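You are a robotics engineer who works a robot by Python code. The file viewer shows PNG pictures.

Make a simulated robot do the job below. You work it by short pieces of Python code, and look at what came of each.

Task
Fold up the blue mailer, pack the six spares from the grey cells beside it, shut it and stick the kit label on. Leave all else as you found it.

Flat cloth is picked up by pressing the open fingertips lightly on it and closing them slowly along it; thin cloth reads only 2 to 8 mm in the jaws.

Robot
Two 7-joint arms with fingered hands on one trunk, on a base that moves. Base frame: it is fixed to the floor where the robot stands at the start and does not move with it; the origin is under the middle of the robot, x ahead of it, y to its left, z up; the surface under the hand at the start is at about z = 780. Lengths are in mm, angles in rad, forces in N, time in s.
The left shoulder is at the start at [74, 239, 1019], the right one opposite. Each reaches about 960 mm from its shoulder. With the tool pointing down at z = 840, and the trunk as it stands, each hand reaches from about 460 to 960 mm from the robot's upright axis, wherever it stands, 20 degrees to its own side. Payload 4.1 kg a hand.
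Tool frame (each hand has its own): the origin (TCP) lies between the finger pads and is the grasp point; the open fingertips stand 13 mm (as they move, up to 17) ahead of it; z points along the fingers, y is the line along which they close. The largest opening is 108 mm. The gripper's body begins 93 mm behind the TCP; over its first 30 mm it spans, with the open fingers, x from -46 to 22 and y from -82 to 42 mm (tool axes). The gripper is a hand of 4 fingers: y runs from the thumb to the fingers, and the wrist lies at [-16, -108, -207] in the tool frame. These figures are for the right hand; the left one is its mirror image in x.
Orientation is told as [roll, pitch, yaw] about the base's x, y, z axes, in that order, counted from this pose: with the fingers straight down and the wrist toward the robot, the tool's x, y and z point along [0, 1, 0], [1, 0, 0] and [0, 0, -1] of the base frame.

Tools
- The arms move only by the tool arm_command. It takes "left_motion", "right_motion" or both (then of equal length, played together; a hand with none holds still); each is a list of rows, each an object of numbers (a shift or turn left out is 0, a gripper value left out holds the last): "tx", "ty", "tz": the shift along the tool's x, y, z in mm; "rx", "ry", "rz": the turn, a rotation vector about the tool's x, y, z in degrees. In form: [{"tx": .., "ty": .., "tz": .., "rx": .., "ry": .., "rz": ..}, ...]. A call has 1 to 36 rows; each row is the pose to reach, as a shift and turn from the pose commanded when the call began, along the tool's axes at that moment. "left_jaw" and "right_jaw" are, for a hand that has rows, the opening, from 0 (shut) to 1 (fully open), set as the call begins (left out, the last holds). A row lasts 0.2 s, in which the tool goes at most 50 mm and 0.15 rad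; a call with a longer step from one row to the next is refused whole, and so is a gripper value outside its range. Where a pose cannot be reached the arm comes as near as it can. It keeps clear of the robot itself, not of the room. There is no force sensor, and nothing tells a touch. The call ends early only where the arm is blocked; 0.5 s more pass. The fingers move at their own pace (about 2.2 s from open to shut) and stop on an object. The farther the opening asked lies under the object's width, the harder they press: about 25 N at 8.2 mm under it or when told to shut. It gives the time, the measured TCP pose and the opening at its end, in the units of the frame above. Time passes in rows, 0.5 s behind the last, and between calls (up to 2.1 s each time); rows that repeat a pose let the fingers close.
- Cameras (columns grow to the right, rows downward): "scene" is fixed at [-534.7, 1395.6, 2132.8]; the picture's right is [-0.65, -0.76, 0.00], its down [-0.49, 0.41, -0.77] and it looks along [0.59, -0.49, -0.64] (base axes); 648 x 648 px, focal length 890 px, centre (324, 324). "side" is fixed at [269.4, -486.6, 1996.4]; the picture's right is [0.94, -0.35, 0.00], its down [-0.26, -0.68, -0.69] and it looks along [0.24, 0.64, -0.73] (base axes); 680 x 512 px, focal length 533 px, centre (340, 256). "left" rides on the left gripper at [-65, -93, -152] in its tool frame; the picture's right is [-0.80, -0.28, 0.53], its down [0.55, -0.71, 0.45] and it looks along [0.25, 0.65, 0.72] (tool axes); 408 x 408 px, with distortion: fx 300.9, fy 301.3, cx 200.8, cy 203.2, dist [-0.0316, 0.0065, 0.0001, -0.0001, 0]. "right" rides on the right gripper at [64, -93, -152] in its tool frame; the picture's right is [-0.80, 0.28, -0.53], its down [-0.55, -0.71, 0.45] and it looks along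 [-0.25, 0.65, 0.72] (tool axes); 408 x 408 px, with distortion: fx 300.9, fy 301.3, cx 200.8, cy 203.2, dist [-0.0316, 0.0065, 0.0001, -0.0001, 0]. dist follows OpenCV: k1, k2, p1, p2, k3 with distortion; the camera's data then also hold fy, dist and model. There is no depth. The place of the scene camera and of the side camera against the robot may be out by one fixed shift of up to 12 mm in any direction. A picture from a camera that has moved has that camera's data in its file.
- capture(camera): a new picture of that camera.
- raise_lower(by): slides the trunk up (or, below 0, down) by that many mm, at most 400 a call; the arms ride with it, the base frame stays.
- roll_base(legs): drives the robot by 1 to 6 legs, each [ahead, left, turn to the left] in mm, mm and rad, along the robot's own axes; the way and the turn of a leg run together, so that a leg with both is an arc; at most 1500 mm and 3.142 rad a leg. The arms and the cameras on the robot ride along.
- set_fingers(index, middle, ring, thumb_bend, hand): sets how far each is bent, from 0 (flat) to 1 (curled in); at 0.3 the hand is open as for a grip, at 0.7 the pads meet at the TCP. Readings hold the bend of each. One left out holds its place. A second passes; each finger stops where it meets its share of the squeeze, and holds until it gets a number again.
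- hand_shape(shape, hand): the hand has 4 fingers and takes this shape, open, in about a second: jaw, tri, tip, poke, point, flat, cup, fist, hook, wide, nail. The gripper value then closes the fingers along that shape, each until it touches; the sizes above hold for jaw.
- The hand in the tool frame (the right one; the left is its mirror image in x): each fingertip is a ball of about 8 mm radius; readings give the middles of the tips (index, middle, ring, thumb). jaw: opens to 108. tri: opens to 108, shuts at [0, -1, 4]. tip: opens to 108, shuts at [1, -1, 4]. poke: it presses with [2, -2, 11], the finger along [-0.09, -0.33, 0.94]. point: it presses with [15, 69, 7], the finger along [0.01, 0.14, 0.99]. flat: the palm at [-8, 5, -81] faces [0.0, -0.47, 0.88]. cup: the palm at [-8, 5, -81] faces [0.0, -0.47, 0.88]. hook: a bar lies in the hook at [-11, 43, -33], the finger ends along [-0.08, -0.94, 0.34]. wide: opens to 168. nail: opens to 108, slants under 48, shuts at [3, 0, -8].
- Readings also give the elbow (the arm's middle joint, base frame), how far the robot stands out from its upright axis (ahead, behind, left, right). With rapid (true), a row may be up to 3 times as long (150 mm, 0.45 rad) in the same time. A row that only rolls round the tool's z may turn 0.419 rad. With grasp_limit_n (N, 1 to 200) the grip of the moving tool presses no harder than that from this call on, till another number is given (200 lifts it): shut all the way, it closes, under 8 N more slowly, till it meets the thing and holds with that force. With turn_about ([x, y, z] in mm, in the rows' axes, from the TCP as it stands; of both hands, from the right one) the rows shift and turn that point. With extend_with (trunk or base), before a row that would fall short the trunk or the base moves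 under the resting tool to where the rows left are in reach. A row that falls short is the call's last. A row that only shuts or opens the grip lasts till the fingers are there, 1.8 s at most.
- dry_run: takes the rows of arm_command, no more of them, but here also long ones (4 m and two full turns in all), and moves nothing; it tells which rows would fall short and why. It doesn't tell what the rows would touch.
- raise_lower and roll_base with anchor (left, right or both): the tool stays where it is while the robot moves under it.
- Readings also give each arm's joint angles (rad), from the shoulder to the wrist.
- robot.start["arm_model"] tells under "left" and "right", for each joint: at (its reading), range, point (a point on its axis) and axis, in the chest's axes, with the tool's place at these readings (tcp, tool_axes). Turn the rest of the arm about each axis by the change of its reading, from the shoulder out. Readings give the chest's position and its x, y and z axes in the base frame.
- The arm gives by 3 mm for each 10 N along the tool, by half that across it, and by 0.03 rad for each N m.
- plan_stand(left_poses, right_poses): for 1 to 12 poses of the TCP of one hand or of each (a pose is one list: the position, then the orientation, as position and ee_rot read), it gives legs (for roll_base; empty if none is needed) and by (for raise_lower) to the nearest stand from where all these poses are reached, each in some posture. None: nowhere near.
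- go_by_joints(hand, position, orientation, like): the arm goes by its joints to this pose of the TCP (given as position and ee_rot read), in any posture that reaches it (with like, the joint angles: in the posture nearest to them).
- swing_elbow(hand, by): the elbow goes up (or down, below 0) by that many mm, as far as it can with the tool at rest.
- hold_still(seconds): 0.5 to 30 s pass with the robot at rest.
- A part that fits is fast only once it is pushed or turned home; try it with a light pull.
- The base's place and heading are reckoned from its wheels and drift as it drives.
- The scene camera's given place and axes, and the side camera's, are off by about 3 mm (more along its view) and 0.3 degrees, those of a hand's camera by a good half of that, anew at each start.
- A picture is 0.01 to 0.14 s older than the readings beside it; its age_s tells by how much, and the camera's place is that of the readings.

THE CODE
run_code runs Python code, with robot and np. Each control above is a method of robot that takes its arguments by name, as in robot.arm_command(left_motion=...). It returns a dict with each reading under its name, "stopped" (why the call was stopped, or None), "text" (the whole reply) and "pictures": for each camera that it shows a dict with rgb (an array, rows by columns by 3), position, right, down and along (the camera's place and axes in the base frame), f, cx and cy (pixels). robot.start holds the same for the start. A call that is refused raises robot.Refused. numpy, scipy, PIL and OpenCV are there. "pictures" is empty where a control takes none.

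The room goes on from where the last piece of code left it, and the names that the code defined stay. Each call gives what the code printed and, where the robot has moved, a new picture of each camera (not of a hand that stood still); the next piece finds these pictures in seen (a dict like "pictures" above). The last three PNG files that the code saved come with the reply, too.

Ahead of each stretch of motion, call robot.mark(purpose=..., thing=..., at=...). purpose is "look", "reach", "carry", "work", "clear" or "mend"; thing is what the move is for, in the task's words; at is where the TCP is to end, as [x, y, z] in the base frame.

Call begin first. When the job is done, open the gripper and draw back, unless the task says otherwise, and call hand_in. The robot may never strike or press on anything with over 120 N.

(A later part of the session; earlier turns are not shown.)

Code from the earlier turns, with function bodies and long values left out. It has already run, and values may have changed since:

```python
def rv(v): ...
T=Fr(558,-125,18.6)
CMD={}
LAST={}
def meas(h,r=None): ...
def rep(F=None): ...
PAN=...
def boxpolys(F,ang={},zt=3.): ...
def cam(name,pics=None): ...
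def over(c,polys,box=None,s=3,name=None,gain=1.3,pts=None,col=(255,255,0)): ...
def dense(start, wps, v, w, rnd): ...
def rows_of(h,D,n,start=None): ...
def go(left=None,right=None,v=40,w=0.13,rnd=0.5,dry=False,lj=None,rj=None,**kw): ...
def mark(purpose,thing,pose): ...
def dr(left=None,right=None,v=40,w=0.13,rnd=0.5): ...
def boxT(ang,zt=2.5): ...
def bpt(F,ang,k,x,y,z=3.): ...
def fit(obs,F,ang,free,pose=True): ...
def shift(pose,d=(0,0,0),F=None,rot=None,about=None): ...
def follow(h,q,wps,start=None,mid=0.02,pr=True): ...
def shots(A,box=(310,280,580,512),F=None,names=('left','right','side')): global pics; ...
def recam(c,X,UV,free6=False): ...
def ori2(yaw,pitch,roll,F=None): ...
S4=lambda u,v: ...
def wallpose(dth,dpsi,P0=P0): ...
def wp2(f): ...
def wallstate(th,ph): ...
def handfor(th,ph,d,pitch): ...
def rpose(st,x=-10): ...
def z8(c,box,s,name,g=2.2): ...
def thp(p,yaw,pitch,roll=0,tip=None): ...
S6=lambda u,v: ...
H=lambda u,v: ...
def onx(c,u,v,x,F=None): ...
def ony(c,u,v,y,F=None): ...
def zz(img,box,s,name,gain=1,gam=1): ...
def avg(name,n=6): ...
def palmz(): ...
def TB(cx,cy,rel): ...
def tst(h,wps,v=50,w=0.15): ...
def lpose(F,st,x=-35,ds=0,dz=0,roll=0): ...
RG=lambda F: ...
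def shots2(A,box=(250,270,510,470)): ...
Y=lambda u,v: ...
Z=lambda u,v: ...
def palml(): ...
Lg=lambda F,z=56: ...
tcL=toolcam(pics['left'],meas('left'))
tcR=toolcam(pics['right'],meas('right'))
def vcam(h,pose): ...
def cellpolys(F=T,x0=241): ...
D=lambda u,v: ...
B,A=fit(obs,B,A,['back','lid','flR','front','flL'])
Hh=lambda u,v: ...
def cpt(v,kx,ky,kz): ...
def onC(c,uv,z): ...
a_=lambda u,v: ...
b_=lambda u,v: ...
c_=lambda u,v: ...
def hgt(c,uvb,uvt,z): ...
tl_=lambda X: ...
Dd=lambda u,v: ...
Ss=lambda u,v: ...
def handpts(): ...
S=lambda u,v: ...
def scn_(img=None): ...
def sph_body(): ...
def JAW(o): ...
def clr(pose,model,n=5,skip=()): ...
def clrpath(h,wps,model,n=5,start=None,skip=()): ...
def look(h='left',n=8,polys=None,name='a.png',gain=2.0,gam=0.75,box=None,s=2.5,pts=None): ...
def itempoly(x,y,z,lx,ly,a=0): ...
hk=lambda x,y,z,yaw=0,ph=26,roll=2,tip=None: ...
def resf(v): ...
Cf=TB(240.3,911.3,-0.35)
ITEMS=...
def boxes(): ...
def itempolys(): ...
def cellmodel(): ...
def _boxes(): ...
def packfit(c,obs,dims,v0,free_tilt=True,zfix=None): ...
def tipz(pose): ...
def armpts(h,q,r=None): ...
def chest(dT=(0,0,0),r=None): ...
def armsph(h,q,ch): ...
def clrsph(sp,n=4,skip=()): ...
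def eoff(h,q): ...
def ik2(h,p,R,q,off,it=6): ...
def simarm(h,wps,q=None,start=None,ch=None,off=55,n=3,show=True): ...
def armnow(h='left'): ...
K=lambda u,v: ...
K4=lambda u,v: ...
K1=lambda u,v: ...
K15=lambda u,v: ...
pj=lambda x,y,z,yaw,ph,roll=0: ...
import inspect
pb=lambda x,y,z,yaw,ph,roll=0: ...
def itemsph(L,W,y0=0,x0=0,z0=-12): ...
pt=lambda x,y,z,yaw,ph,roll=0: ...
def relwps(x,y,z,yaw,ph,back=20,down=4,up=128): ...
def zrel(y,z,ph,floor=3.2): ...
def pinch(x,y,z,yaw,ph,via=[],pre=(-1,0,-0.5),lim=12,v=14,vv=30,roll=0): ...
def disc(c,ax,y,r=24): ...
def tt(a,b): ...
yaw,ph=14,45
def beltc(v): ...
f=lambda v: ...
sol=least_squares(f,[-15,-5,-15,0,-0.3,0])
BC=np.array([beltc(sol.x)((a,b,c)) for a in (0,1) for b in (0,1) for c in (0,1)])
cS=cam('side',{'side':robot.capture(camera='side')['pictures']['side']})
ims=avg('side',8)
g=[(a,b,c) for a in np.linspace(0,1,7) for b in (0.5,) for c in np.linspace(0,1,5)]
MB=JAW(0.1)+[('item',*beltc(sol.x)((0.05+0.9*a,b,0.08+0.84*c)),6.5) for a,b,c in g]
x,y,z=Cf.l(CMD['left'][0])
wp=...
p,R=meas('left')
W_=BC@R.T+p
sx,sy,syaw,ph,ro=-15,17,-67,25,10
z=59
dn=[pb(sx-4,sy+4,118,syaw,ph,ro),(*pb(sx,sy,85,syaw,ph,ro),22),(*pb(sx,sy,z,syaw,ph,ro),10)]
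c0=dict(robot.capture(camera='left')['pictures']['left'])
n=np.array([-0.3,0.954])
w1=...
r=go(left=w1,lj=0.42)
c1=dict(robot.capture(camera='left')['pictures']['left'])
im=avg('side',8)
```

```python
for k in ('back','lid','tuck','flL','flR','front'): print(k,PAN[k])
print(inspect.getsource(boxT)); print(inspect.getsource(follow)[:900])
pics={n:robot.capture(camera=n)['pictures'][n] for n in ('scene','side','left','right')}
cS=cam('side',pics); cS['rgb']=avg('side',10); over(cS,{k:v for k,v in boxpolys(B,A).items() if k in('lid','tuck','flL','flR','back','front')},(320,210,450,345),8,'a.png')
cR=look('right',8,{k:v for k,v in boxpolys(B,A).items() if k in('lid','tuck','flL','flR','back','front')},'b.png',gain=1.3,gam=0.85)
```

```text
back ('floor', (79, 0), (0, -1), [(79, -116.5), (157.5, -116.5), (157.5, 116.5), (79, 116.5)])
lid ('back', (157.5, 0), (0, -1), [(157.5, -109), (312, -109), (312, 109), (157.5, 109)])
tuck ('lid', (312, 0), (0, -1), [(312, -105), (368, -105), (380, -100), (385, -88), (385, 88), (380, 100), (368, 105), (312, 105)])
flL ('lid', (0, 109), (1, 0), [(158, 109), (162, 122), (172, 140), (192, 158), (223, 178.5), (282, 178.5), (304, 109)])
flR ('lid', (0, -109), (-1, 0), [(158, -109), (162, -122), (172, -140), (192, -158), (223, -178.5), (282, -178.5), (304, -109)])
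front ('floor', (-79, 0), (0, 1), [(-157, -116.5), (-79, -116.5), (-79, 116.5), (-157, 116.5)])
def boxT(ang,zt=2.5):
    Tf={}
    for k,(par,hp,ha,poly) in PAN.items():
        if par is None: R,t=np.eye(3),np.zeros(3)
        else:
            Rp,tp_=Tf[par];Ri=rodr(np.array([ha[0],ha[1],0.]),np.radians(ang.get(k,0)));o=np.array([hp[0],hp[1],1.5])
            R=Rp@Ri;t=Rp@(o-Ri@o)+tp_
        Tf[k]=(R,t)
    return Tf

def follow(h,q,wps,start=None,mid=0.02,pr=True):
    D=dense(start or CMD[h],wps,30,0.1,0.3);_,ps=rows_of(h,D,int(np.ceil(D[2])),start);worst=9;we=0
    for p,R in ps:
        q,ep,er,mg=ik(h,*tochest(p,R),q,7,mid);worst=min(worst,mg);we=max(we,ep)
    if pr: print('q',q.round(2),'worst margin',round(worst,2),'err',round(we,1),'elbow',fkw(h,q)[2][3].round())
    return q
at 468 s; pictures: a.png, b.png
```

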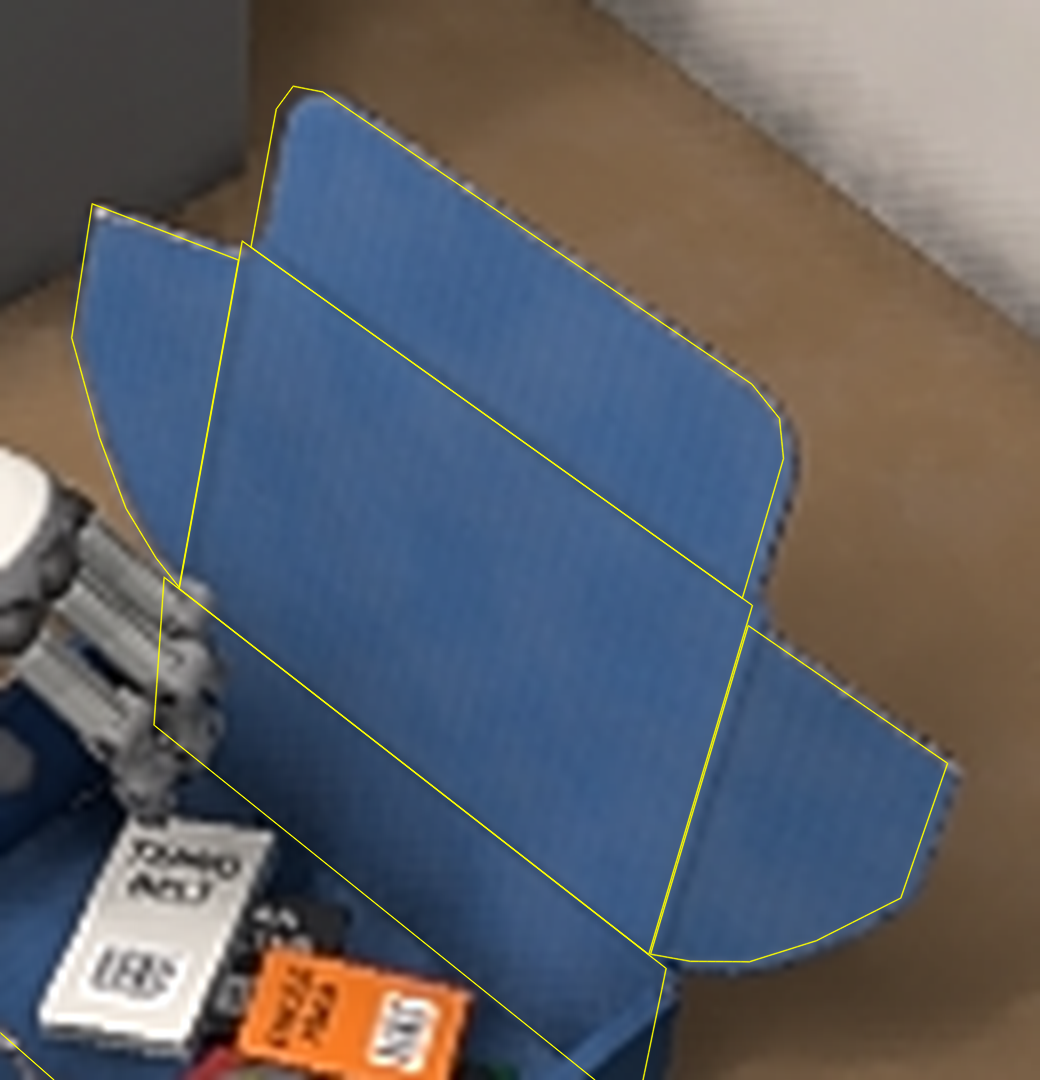

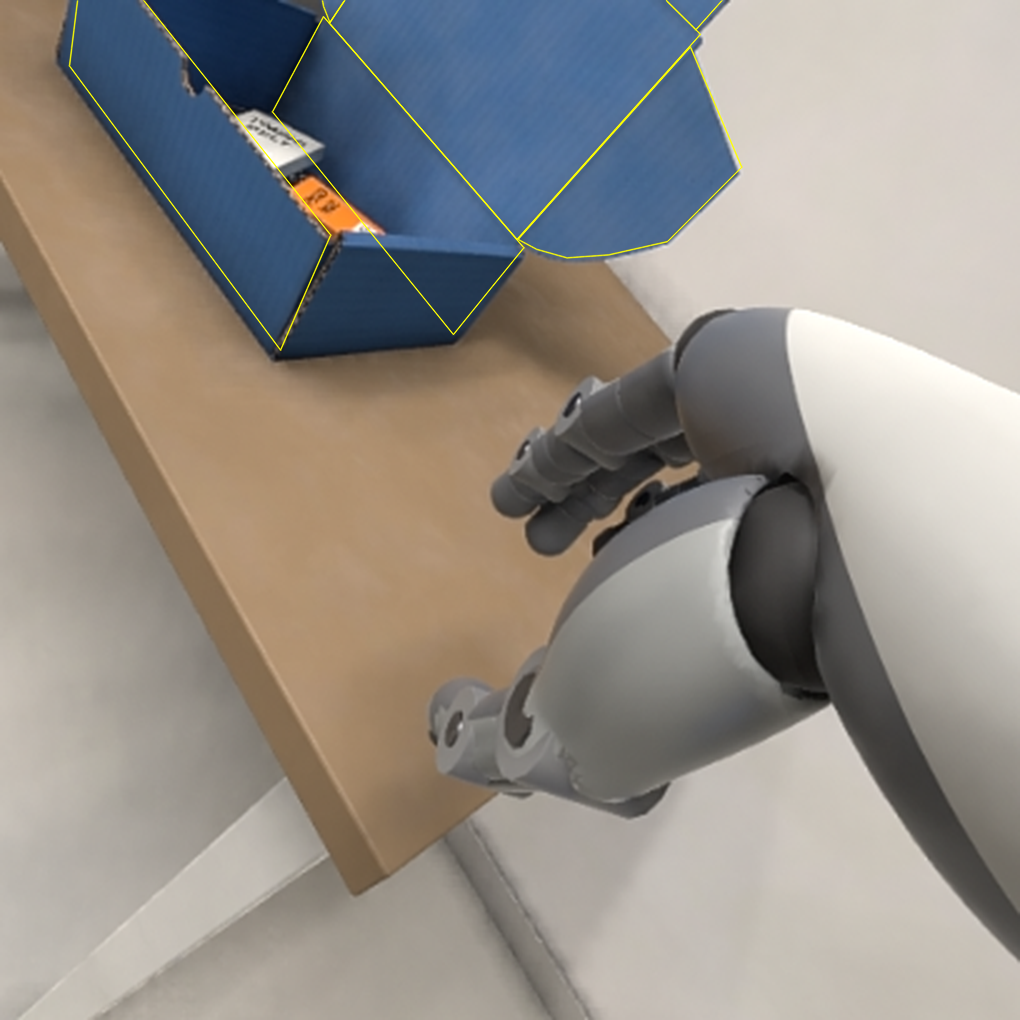

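```python
def HM(h,o): return [(s[0],s[1]*(1 if h=='left' else -1),*s[2:]) for s in JAW(o)]
def segd(P,poly):
    poly=np.array(poly,float); a=poly; b=np.roll(poly,-1,0); d=b-a
    t=np.clip(((P[:,None]-a)*d).sum(2)/(d*d).sum(1),0,1); dist=np.linalg.norm(P[:,None]-(a+t[...,None]*d),axis=2).min(1)
    cr=d[:,0]*(P[:,None,1]-a[:,1])-d[:,1]*(P[:,None,0]-a[:,0]); ins=(cr>=0).all(1)|(cr<=0).all(1)
    return np.where(ins,0,dist)
def dens(model):
    out=list(model); ix={}
    for i in range(len(model)-1):
        a,b=model[i],model[i+1]
        if (a[0] in('idx','mid','rng') and b[0]=='dip') or (a[0],b[0]) in (('dip','pip'),('tht','thi'),('thi','thm'),('thm','thm')):
            out.append((a[0]+'+',*((np.array(a[1:])+np.array(b[1:]))/2)))
        if a[0]=='pip':
            m=np.array([a[1]*1.15,26,-85,13.]); out+=[('prox',*(np.array(a[1:])*(1-f)+m*f)) for f in (0.33,0.66)]
    return out
def pclr(h,pose,o,A,F=None,n=3,pan=('lid','tuck','flL','flR','back','front','outL','outR','spL','spR'),model=None):
    F=F or B; M_=dens(model or HM(h,o)); p,R=pose; C_=F.l(np.array([s[1:4] for s in M_],float)@R.T+p); rr=np.array([s[4] for s in M_]); Tf=boxT(A); out=[]
    for k in pan:
        Rk,t=Tf[k]; L=(C_-t)@Rk; d=np.hypot(segd(L[:,:2],PAN[k][3]),L[:,2]-1.4)-1.4-rr; i=d.argmin(); out.append((round(float(d[i]),1),k,M_[i][0]))
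    return sorted(out)[:n]
def Aw(**k): a=dict(A); a.update(k); return a
def tuckpose(th,ph,gam=25,w=53,y=25,lid=None):
    a=Aw(tuck=th) if lid is None else Aw(tuck=th,lid=lid)
    return bpt(B,a,'tuck',312+w,y,1.4), ori2(0,ph,0,B)@rv([0,-np.radians(gam),0])
def flappose(h,th,yaw,ph,o,s=105,w=52,lid=None,roll=0,off=8,F=None):
    F=F or B; sg=1 if h=='left' else -1; k='flL' if h=='left' else 'flR'; a=Aw(**{k:th})
    if lid is not None: a['lid']=lid
    X=bpt(F,a,k,157.5+s,sg*(109+w),-off); R=ori2(-sg*yaw,ph,roll,F); return X-R@np.array([-sg*9,54*o+8,4]),R
for th,ph in ((0,12),(20,25),(50,45),(80,62),(100,72),(118,78)):
    P=tuckpose(th,ph); print(th,B.l(P[0]).round(),'wrist',T.l(P[0]+P[1]@[16,-108,-207]).round(),pclr('left',P,0.03,Aw(tuck=th),n=3))
for th,yaw,ph in ((-21,58,18),(0,56,22),(30,54,30),(60,52,38),(85,50,45)):
    P=flappose('right',th,yaw,ph,0.45); print(th,B.l(P[0]).round(),'wrist',T.l(P[0]+P[1]@[-16,-108,-207]).round(),pclr('right',P,0.45,Aw(flR=th),n=3))
```

```text
0 [122.  25. 284.] wrist [122. 499. 438.] [(-0.6, 'tuck', 'idx'), (38.2, 'lid', 'tht'), (71.3, 'flL', 'rng')]
20 [104.  25. 284.] wrist [ 73. 494. 402.] [(-0.2, 'tuck', 'idx'), (36.5, 'lid', 'rng'), (70.2, 'flL', 'rng')]
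50 [ 79.  25. 273.] wrist [ 18. 490. 324.] [(0.2, 'tuck', 'idx'), (34.2, 'lid', 'rng'), (67.8, 'flL', 'rng')]
80 [ 63.  25. 250.] wrist [ -4. 488. 240.] [(-1.4, 'tuck', 'rng'), (31.5, 'lid', 'rng'), (64.2, 'flL', 'rng')]
100 [ 59.  25. 232.] wrist [ -2. 488. 186.] [(-3.8, 'tuck', 'rng'), (29.9, 'lid', 'rng'), (61.5, 'flL', 'rng')]
118 [ 62.  25. 216.] wrist [  6. 488. 148.] [(-6.8, 'tuck', 'rng'), (25.5, 'lid', 'rng'), (37.1, 'front', 'wrist')]
-21 [ 121. -186.  172.] wrist [229.  43. 335.] [(-4.7, 'flR', 'dip+'), (36.3, 'lid', 'pip'), (40.3, 'tuck', 'pip')]
0 [ 103. -192.  173.] wrist [201.  28. 324.] [(-5.9, 'flR', 'dip'), (41.2, 'lid', 'dip'), (45.9, 'tuck', 'pip')]
30 [  76. -188.  174.] wrist [158.  16. 299.] [(-5.5, 'flR', 'dip'), (43.5, 'lid', 'idx'), (55.2, 'tuck', 'dip+')]
60 [  54. -171.  174.] wrist [120.  21. 270.] [(-1.5, 'flR', 'dip'), (43.2, 'lid', 'mid'), (58.3, 'tuck', 'dip')]
85 [  44. -148.  172.] wrist [ 96.  38. 242.] [(0.0, 'flR', 'idx'), (35.8, 'lid', 'mid'), (53.9, 'tuck', 'dip')]
at 468 s; pictures: none, as the robot has not moved
```

```python
def pclrpath(h,wps,o,A,n=3,start=None,**kw):
    D=dense(start or CMD[h],wps,40,0.13,0.5); _,ps=rows_of(h,D,max(4,int(D[2]*2)),start); best={}
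    for P in ps:
        for d,k,nm in pclr(h,P,o,A,n=10,**kw):
            if k not in best or d<best[k][0]: best[k]=(d,k,nm)
    return sorted(best.values())[:n]
PT=tuckpose(0,12)
wl=[pb(-15,45,235,-45,22,0),shift(tuckpose(0,14),(-62,4,52),B),shift(PT,(6,0,48),B),(*PT,16)]
PR=flappose('right',-42,58,15,0.45,s=108)
wr=[shift(flappose('right',-42,50,15,0.45,s=108),(-110,-85,50),B),shift(PR,(-8,-18,52),B),(*PR,20)]
print(pclrpath('left',wl,0.42,A),pclrpath('right',wr,0.45,A))
print(clrpath('left',wl,JAW(0.42),3,skip=('lid',)))
al=[tuckpose(th,ph) for th,ph in ((10,18),(25,28),(40,38),(55,48),(70,57),(85,65),(100,71),(114,76))]
ar=[flappose('right',th,yaw,ph,0.45,s=108) for th,yaw,ph in ((-25,58,16),(-10,57,19),(5,56,24),(20,55,31),(35,54,38),(50,53,43),(66,52,46),(84,50,48))]
print(dr(left=wl,right=wr)); print(dr(left=wl+al,right=wr+ar))
for off in (120,200): simarm('left',wl+al,off=off)
print(np.round(follow('right',np.array(LAST['r']['right_joint angles']),wr+ar),2))
```

```text
[(16.1, 'tuck', 'rng'), (37.2, 'lid', 'tht'), (42.3, 'spL', 'tht+')] [(6.5, 'flR', 'idx'), (33.7, 'lid', 'pip'), (36.4, 'tuck', 'pip')]
[(41.6, 'bL', 'tht'), (48.9, 'bF', 'tht'), (85.4, 'bB', 'rng')]
n=17 every row is in reach
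n=25 every row is in reach
  q [0.15, 0.32, -0.3, 1.66, -2.17, -0.36, 2.57] a6 [0.47, 0.67, -0.57] elbow [-498.0, -228.0, 107.0] err 0.0 [(22.9, 'bL', 'fend'), (23.0, 'bF', 'fore'), (74.9, 'table', 'fend')]
  q [0.31, 0.58, -0.69, 1.64, -1.69, -0.72, 2.34] a6 [0.48, 0.5, -0.72] elbow [-437.0, -161.0, 157.0] err 0.0 [(10.0, 'bF', 'fore'), (11.0, 'bL', 'fore'), (63.8, 'table', 'fend')]
q [ 0.54  0.47 -0.4   1.67  1.57 -0.67 -0.82] worst margin 0.15 err 0.0 elbow [ 355. -252.  964.]
[ 0.54  0.47 -0.4   1.67  1.57 -0.67 -0.82]
at 468 s; pictures: scene, side
```

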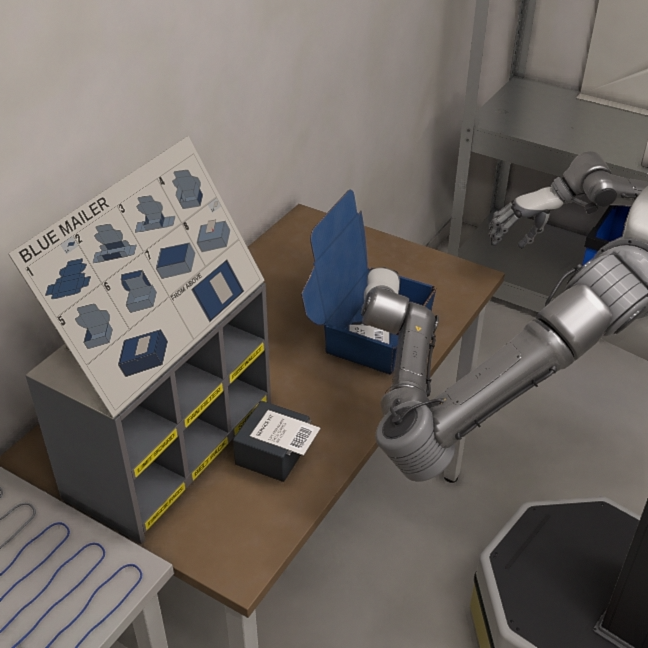

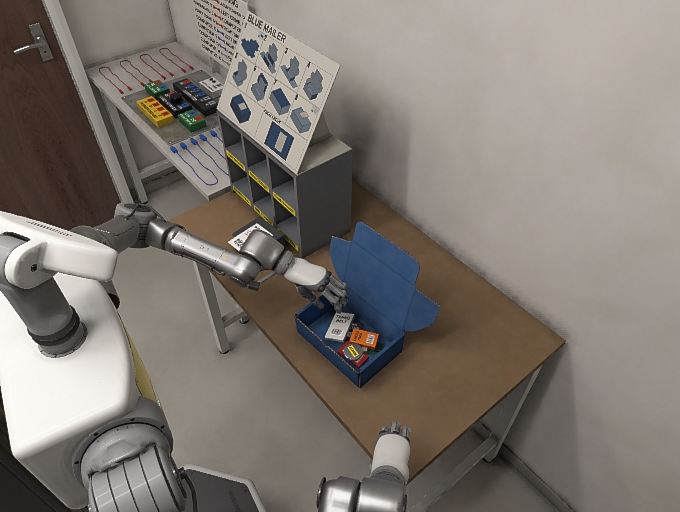

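```python
TK=dict(gam=28,y=42,w=53)
PT=tuckpose(0,12,**TK)
wl=[pb(-15,52,235,-45,22,0),shift(tuckpose(0,14,**TK),(-62,4,52),B),shift(PT,(6,0,48),B),(*PT,16)]
print(pclrpath('left',wl,0.42,A),dr(left=wl,right=wr))
mark('reach','mailer lid: tuck and right flap',PT)
r=go(left=wl,right=wr,lj=0.36,rj=0.45,v=40); rep(B); armnow()
shots(A,box=(290,160,500,370))
```

```text
[(14.9, 'tuck', 'rng'), (37.2, 'lid', 'tht'), (42.3, 'spL', 'tht+')] n=17 every row is in reach
t 472.4 stopped None base [-7.5, 71.5, 0.173] chest z 1245.2
left tcp [124.  41. 285.] err [ 1.8 -1.   1.2] [ 0.   0.  -0.2] gap 39.0 bend [0.56, 0.55, 0.56, 0.56] 
   tips [[149.4, 31.5, 290.9], [152.7, 47.7, 282.4], [154.5, 64.3, 278.3], [99.3, 41.2, 276.5]] 
   q [0.686, 0.634, -0.471, 1.976, 0.431, -1.332, 1.22]
right tcp [ 134.3 -173.2  172.8] err [-1.2  0.2 -1.1] [-0.  -0.1  0.1] gap 48.2 bend [0.52, 0.52, 0.52, 0.52] 
   tips [[144.3, -141.3, 177.8], [159.9, -151.9, 177.2], [173.9, -160.7, 181.8], [121.2, -200.2, 161.8]] 
   q [1.044, 0.438, -0.623, 1.138, 1.475, -1.075, -0.714]
arm [(128.8, 'lid', 'wcap'), (164.6, 'label', 'elbow'), (188.1, 'disp', 'elbow')] off 182 a6 [-0.61 -0.62 -0.49]
at 472 s; pictures: scene, right, left, side, a.png, b.png, c.png
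```

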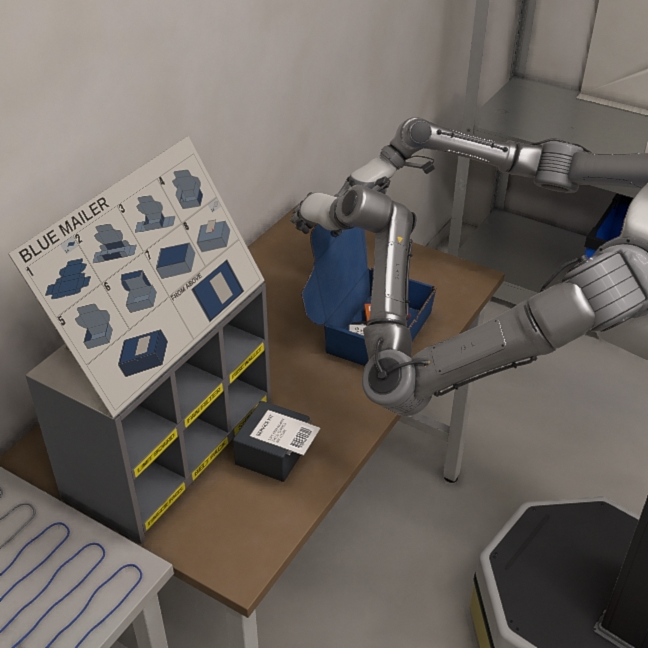

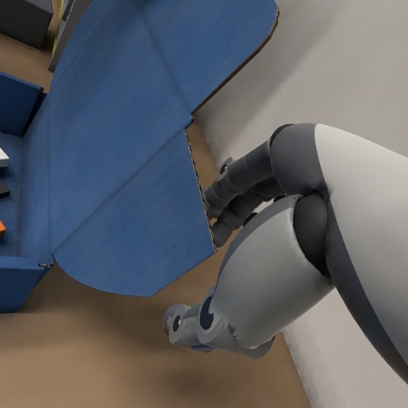

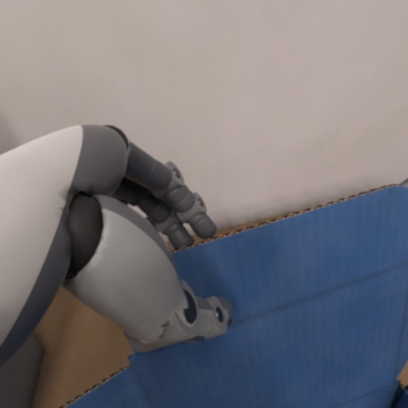

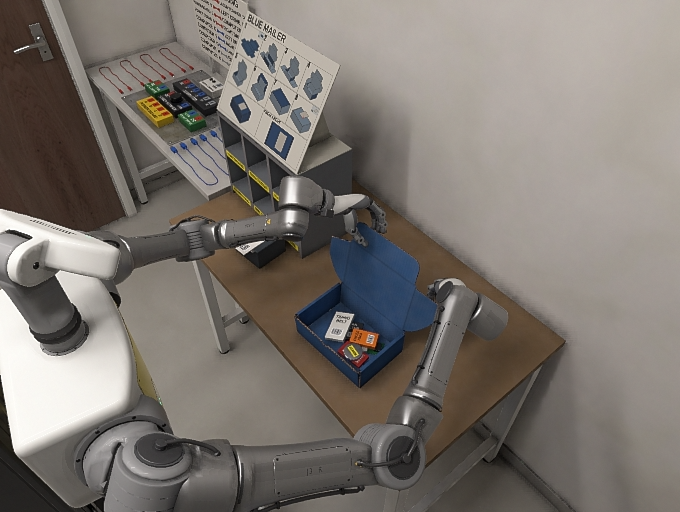

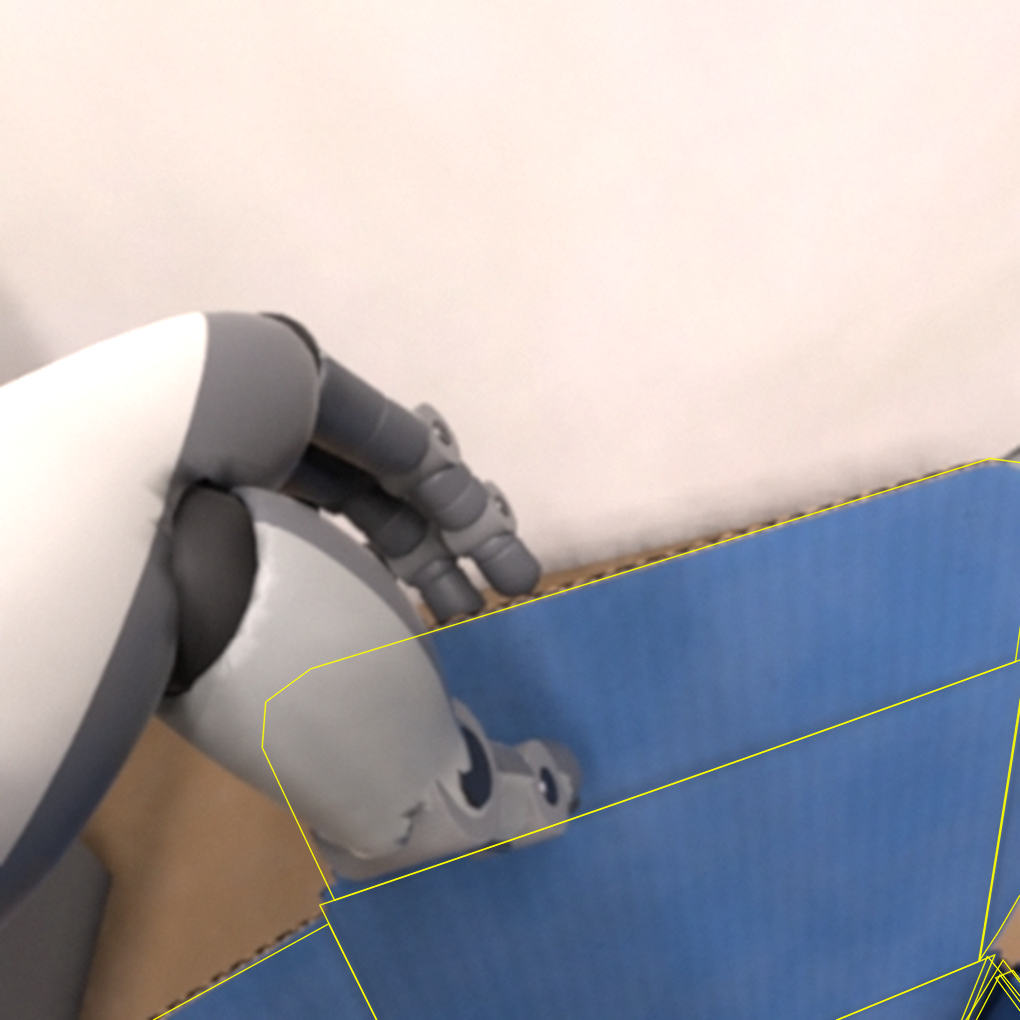

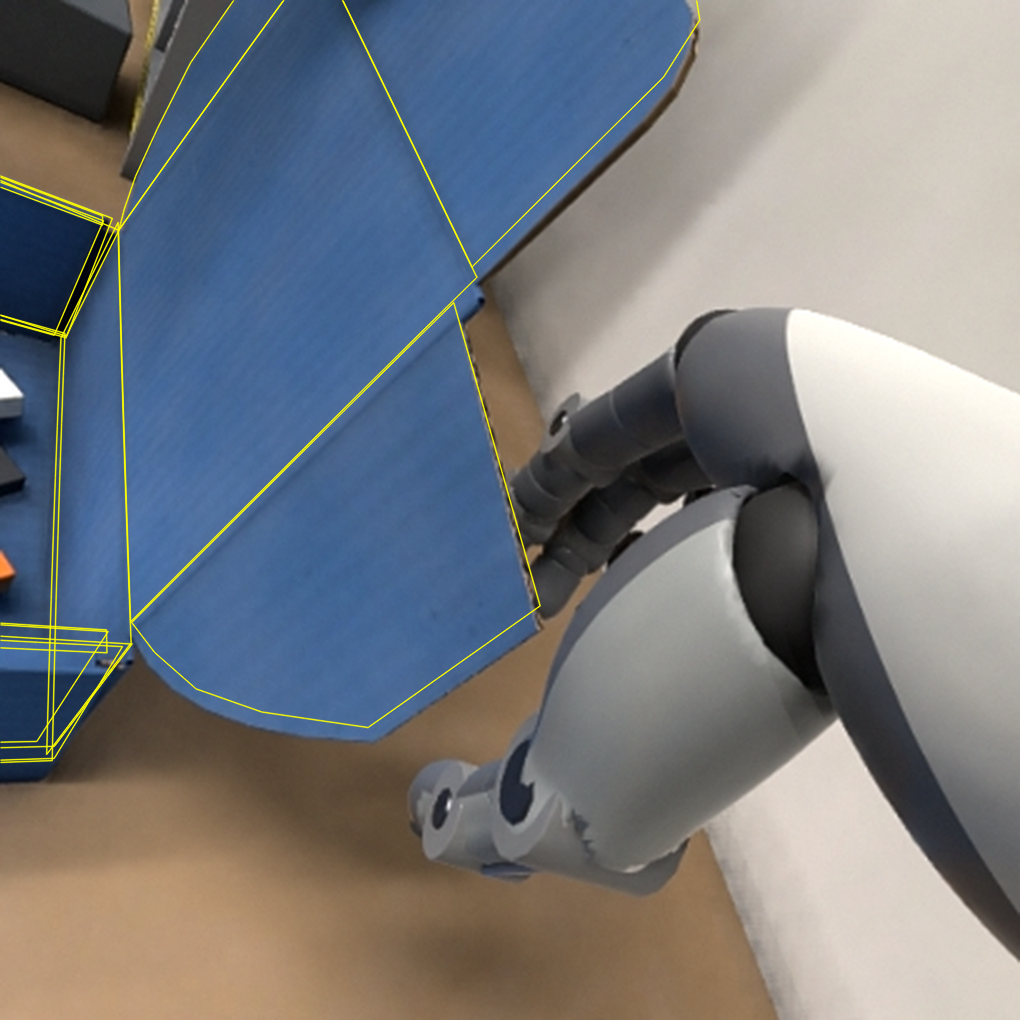

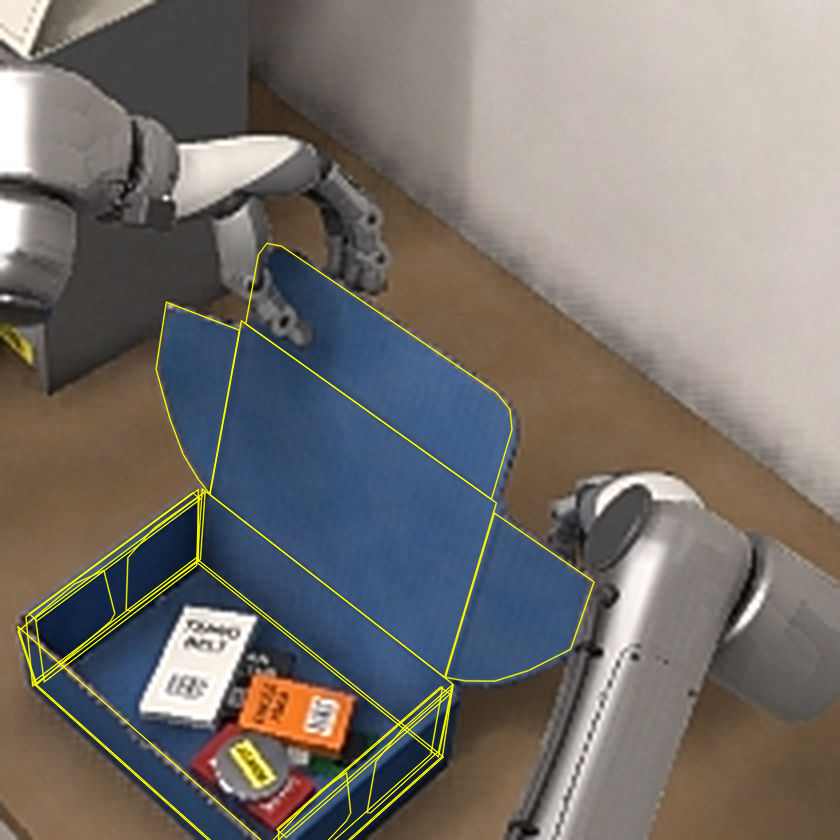

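```python
P1=shift(tuckpose(4,15,**TK),(0,0,-0.5),B)
al=[(*P1,1.0)]+[shift(tuckpose(th,ph,**TK),(0,0,-1),B) for th,ph in ((14,21),(27,29),(40,38),(55,48))]
RP=lambda th,yaw,ph,**k: shift(flappose('right',th,yaw,ph,0.45,s=108,**k),(0,-2.5,0),B)
ar=[(*RP(-34,58,15),2.2)]+[RP(*a) for a in ((-20,58,16),(-5,57,20),(10,56,26),(25,55,33),(40,54,40))]
print(dense(CMD['left'],al,9,0.1,0.4)[2],dense(CMD['right'],ar,12,0.1,0.4)[2], np.linalg.norm(P1[0]-CMD['left'][0]))
mark('work','mailer lid: fold tuck and right flap',al[-1])
r=go(left=al,right=ar,v=11,w=0.1,rnd=0.4,lj=0,grasp_limit_n=10); rep(B); armnow()
shots(Aw(tuck=55,flR=40),box=(290,160,500,370))
```

```text
11.420914032095302 12.070123254455591 3.657658372076242
t 475.5 stopped None base [-7.5, 71.5, 0.173] chest z 1243.6
left tcp [ 73.   42.  276.6] err [-2.3  0.   8. ] [-0.3  0.  -0.3] gap 2.0 bend [0.67, 0.7, 0.71, 0.68] 
   tips [[79.4, 32.9, 282.0], [83.2, 48.3, 275.4], [85.7, 64.7, 269.9], [70.2, 40.3, 270.0]] 
   q [0.326, 0.501, -0.524, 2.051, -0.421, -0.799, 1.26]
right tcp [  68.1 -185.3  171.9] err [-1.3 -0.5 -1.2] [-0.   0.1 -0.1] gap 48.8 bend [0.52, 0.52, 0.52, 0.51] 
   tips [[76.8, -158.6, 188.8], [92.3, -169.8, 189.2], [104.5, -181.2, 193.3], [57.3, -205.3, 149.3]] 
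   q [0.661, 0.508, -0.386, 1.517, 1.625, -0.855, -0.846]
arm [(143.8, 'bF', 'fend'), (144.8, 'bL', 'fend'), (176.4, 'lid', 'wcap')] off 169 a6 [-0.19 -0.56 -0.81]
at 476 s; pictures: scene, right, left, side, a.png, b.png, c.png
```

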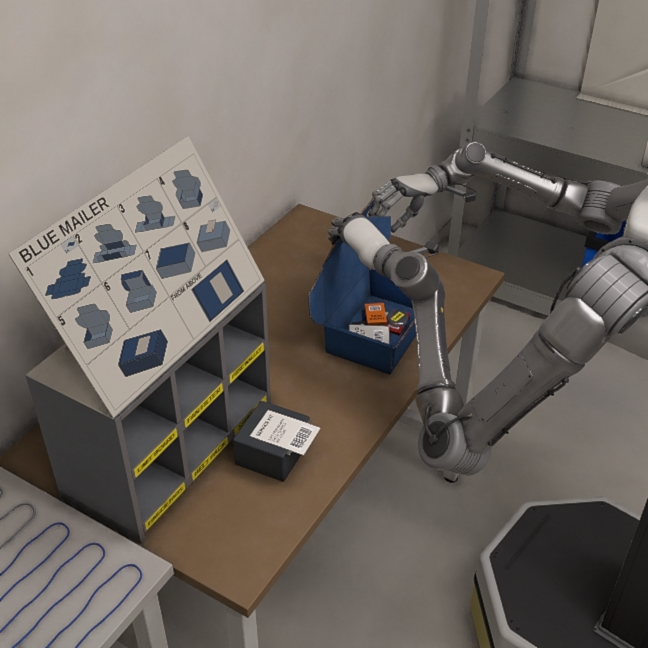

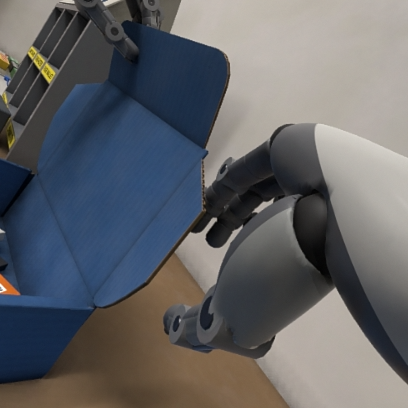

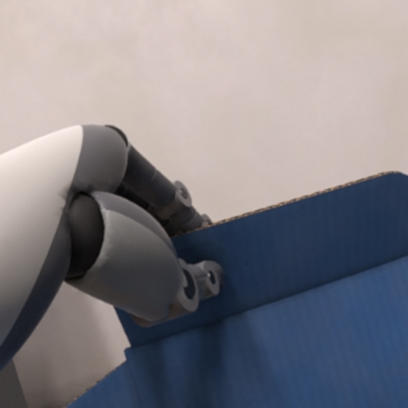

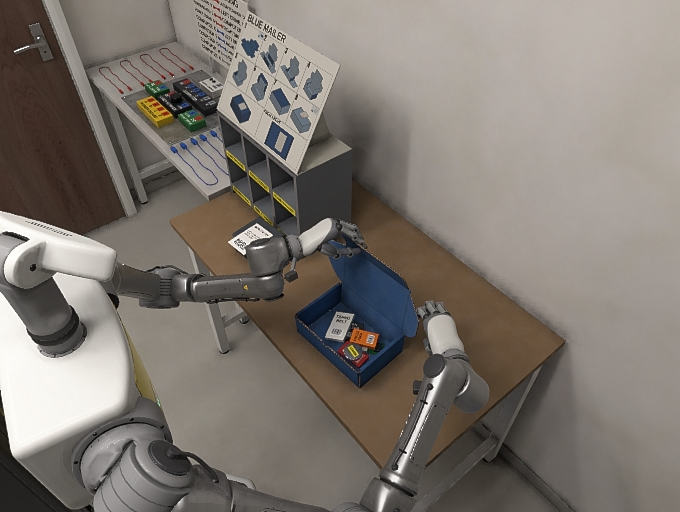

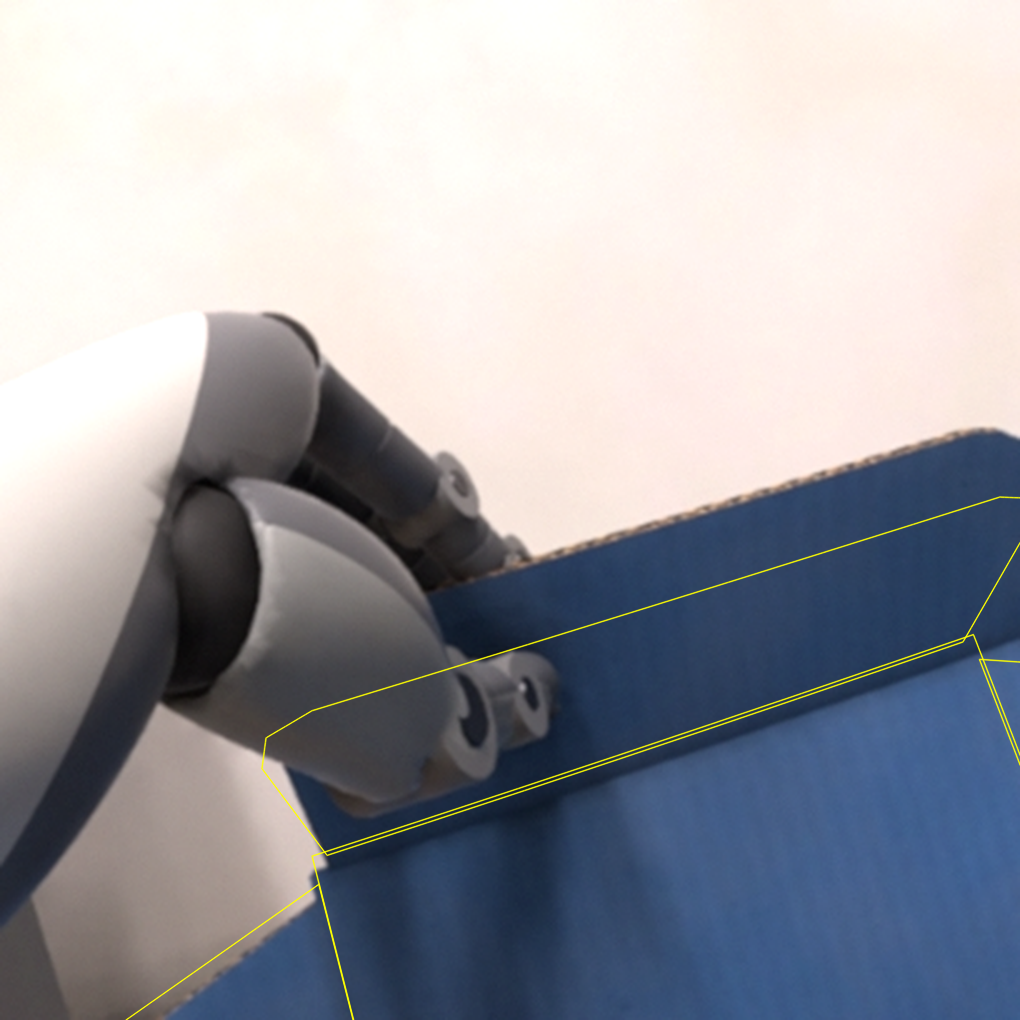

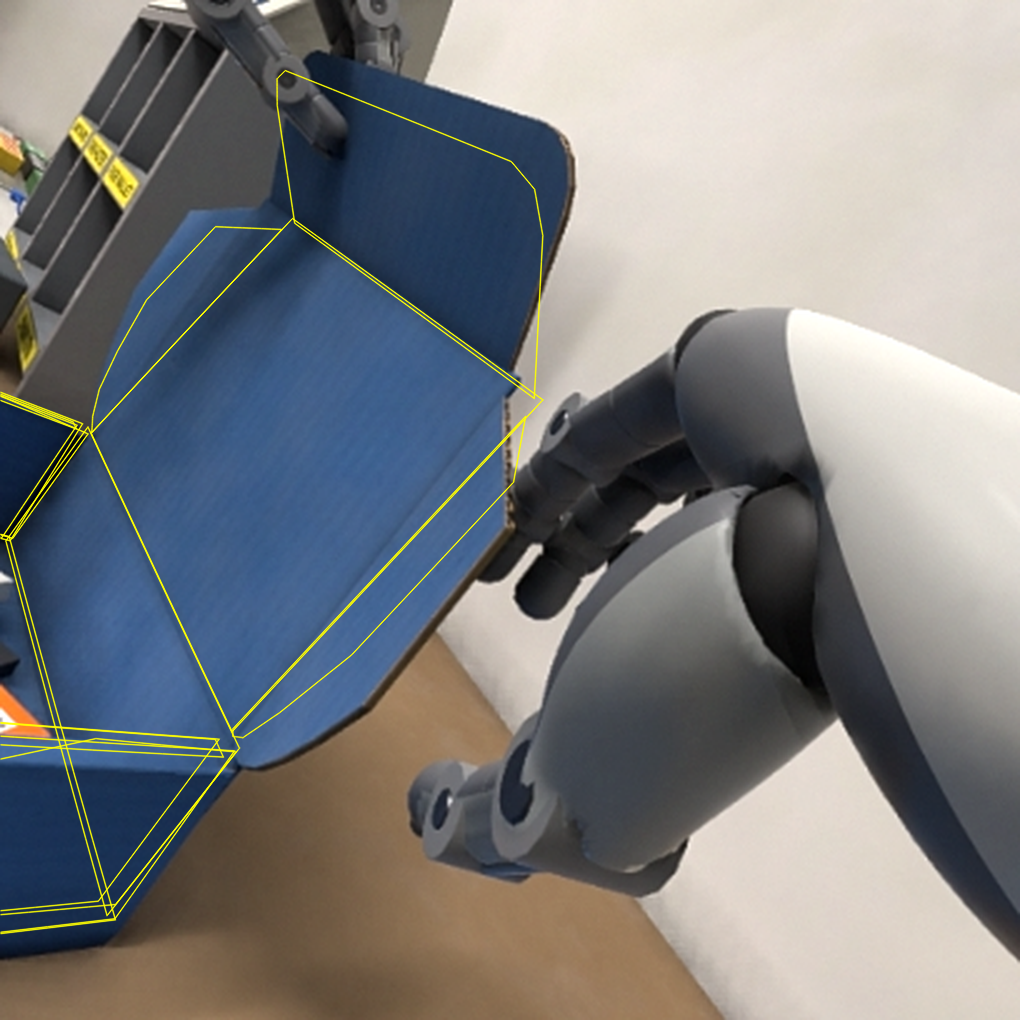

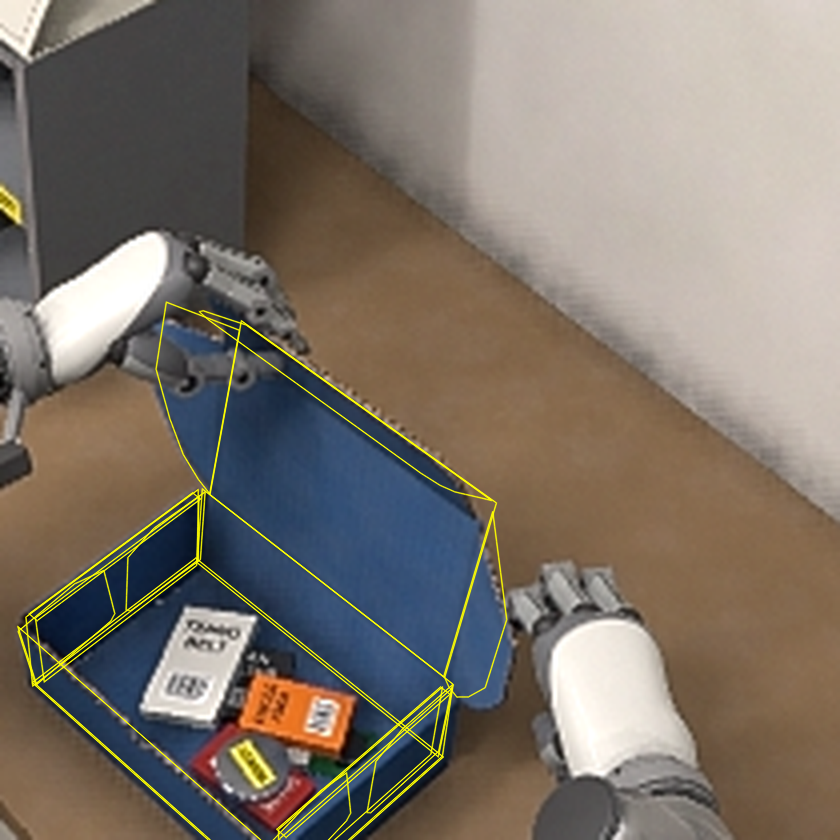

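```python
cL=cam('left',pics); cR=cam('right',pics); cS=cam('side',pics)
def tcp_from(c,h):
    t=tcL if h=='left' else tcR; Mt=np.array([t[k] for k in('right','down','along')]).T; Mw=np.array([c[k] for k in('right','down','along')]).T
    R=Mw@np.linalg.inv(Mt); return c['position']-R@t['position'],R
print(B.l(tcp_from(cL,'left')[0]),B.l(CMD['left'][0]))
h=lambda u,v:(u/2.5,v/2.5); sd=lambda u,v:(290+u/4,160+v/4)
obs=[(cR,'lid',(312,-109),h(517,374)),(cR,'flR',(282,-178.5),h(508,528)),(cR,'flR',(223,-178.5),h(360,708)),(cR,'flR',(304,-109),h(505,397)),
 (cR,'tuck',(385,-88),h(545,121)),(cR,'tuck',(385,88),h(320,52)),(cR,'flL',(282,178.5),h(190,210)),(cR,'lid',(312,109),h(272,200)),
 (cL,'lid',(312,109),h(310,872)),(cL,'tuck',(385,-88),h(975,430)),(cL,'tuck',(312,105),h(328,868))]
G,A1=fit(obs,B,Aw(tuck=30,flR=35,lid=0),['lid','tuck','flR','flL'],pose=False)
G,A2=fit(obs,B,Aw(tuck=30,flR=35,lid=0),['lid','tuck','flR','flL'],pose=True); print(B.l(G.o))
shots(A1,box=(290,160,500,370))
```

```text
[ 71.29933637  39.71813475 277.19095355] [ 75.32736335  42.         268.62738003]
Fr(584.8,278.5,23.56,780.0) {'front': 81.9, 'efL': 91.0, 'efR': 92.0, 'back': 86.3, 'flR': 29.7, 'lid': -1.1, 'ebR': 88.1, 'flL': 0.7, 'ebL': 91.0, 'tuck': 30.5, 'outR': 90.0, 'spR': 90.0, 'inR': 90.0, 'outL': 90.0, 'spL': 90.0, 'inL': 90.0} res [1.4, 0.6, 2.2, -6.8, 1.0, -5.8, -0.3, -1.1, 1.8, 1.0, -3.5, -2.8, 1.1, -1.7, -0.6, -1.1, -2.5, 0.7, -1.1, 2.1, -3.3, 1.3]
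Fr(606.4,287.6,22.37,780.0) {'front': 81.9, 'efL': 91.0, 'efR': 92.0, 'back': 86.3, 'flR': 30.9, 'lid': 7.9, 'ebR': 88.1, 'flL': 7.9, 'ebL': 91.0, 'tuck': 19.7, 'outR': 90.0, 'spR': 90.0, 'inR': 90.0, 'outL': 90.0, 'spL': 90.0, 'inL': 90.0} res [0.5, -0.0, -2.5, -1.2, 4.7, 0.9, -0.4, -1.0, 3.0, -0.4, -0.3, -1.5, 0.5, -1.1, 1.0, 0.1, -0.1, -0.7, 0.4, 0.3, -1.0, -0.4]
[23.39607675 -0.31023085  0.        ]
at 476 s; pictures: a.png, b.png, c.png
```

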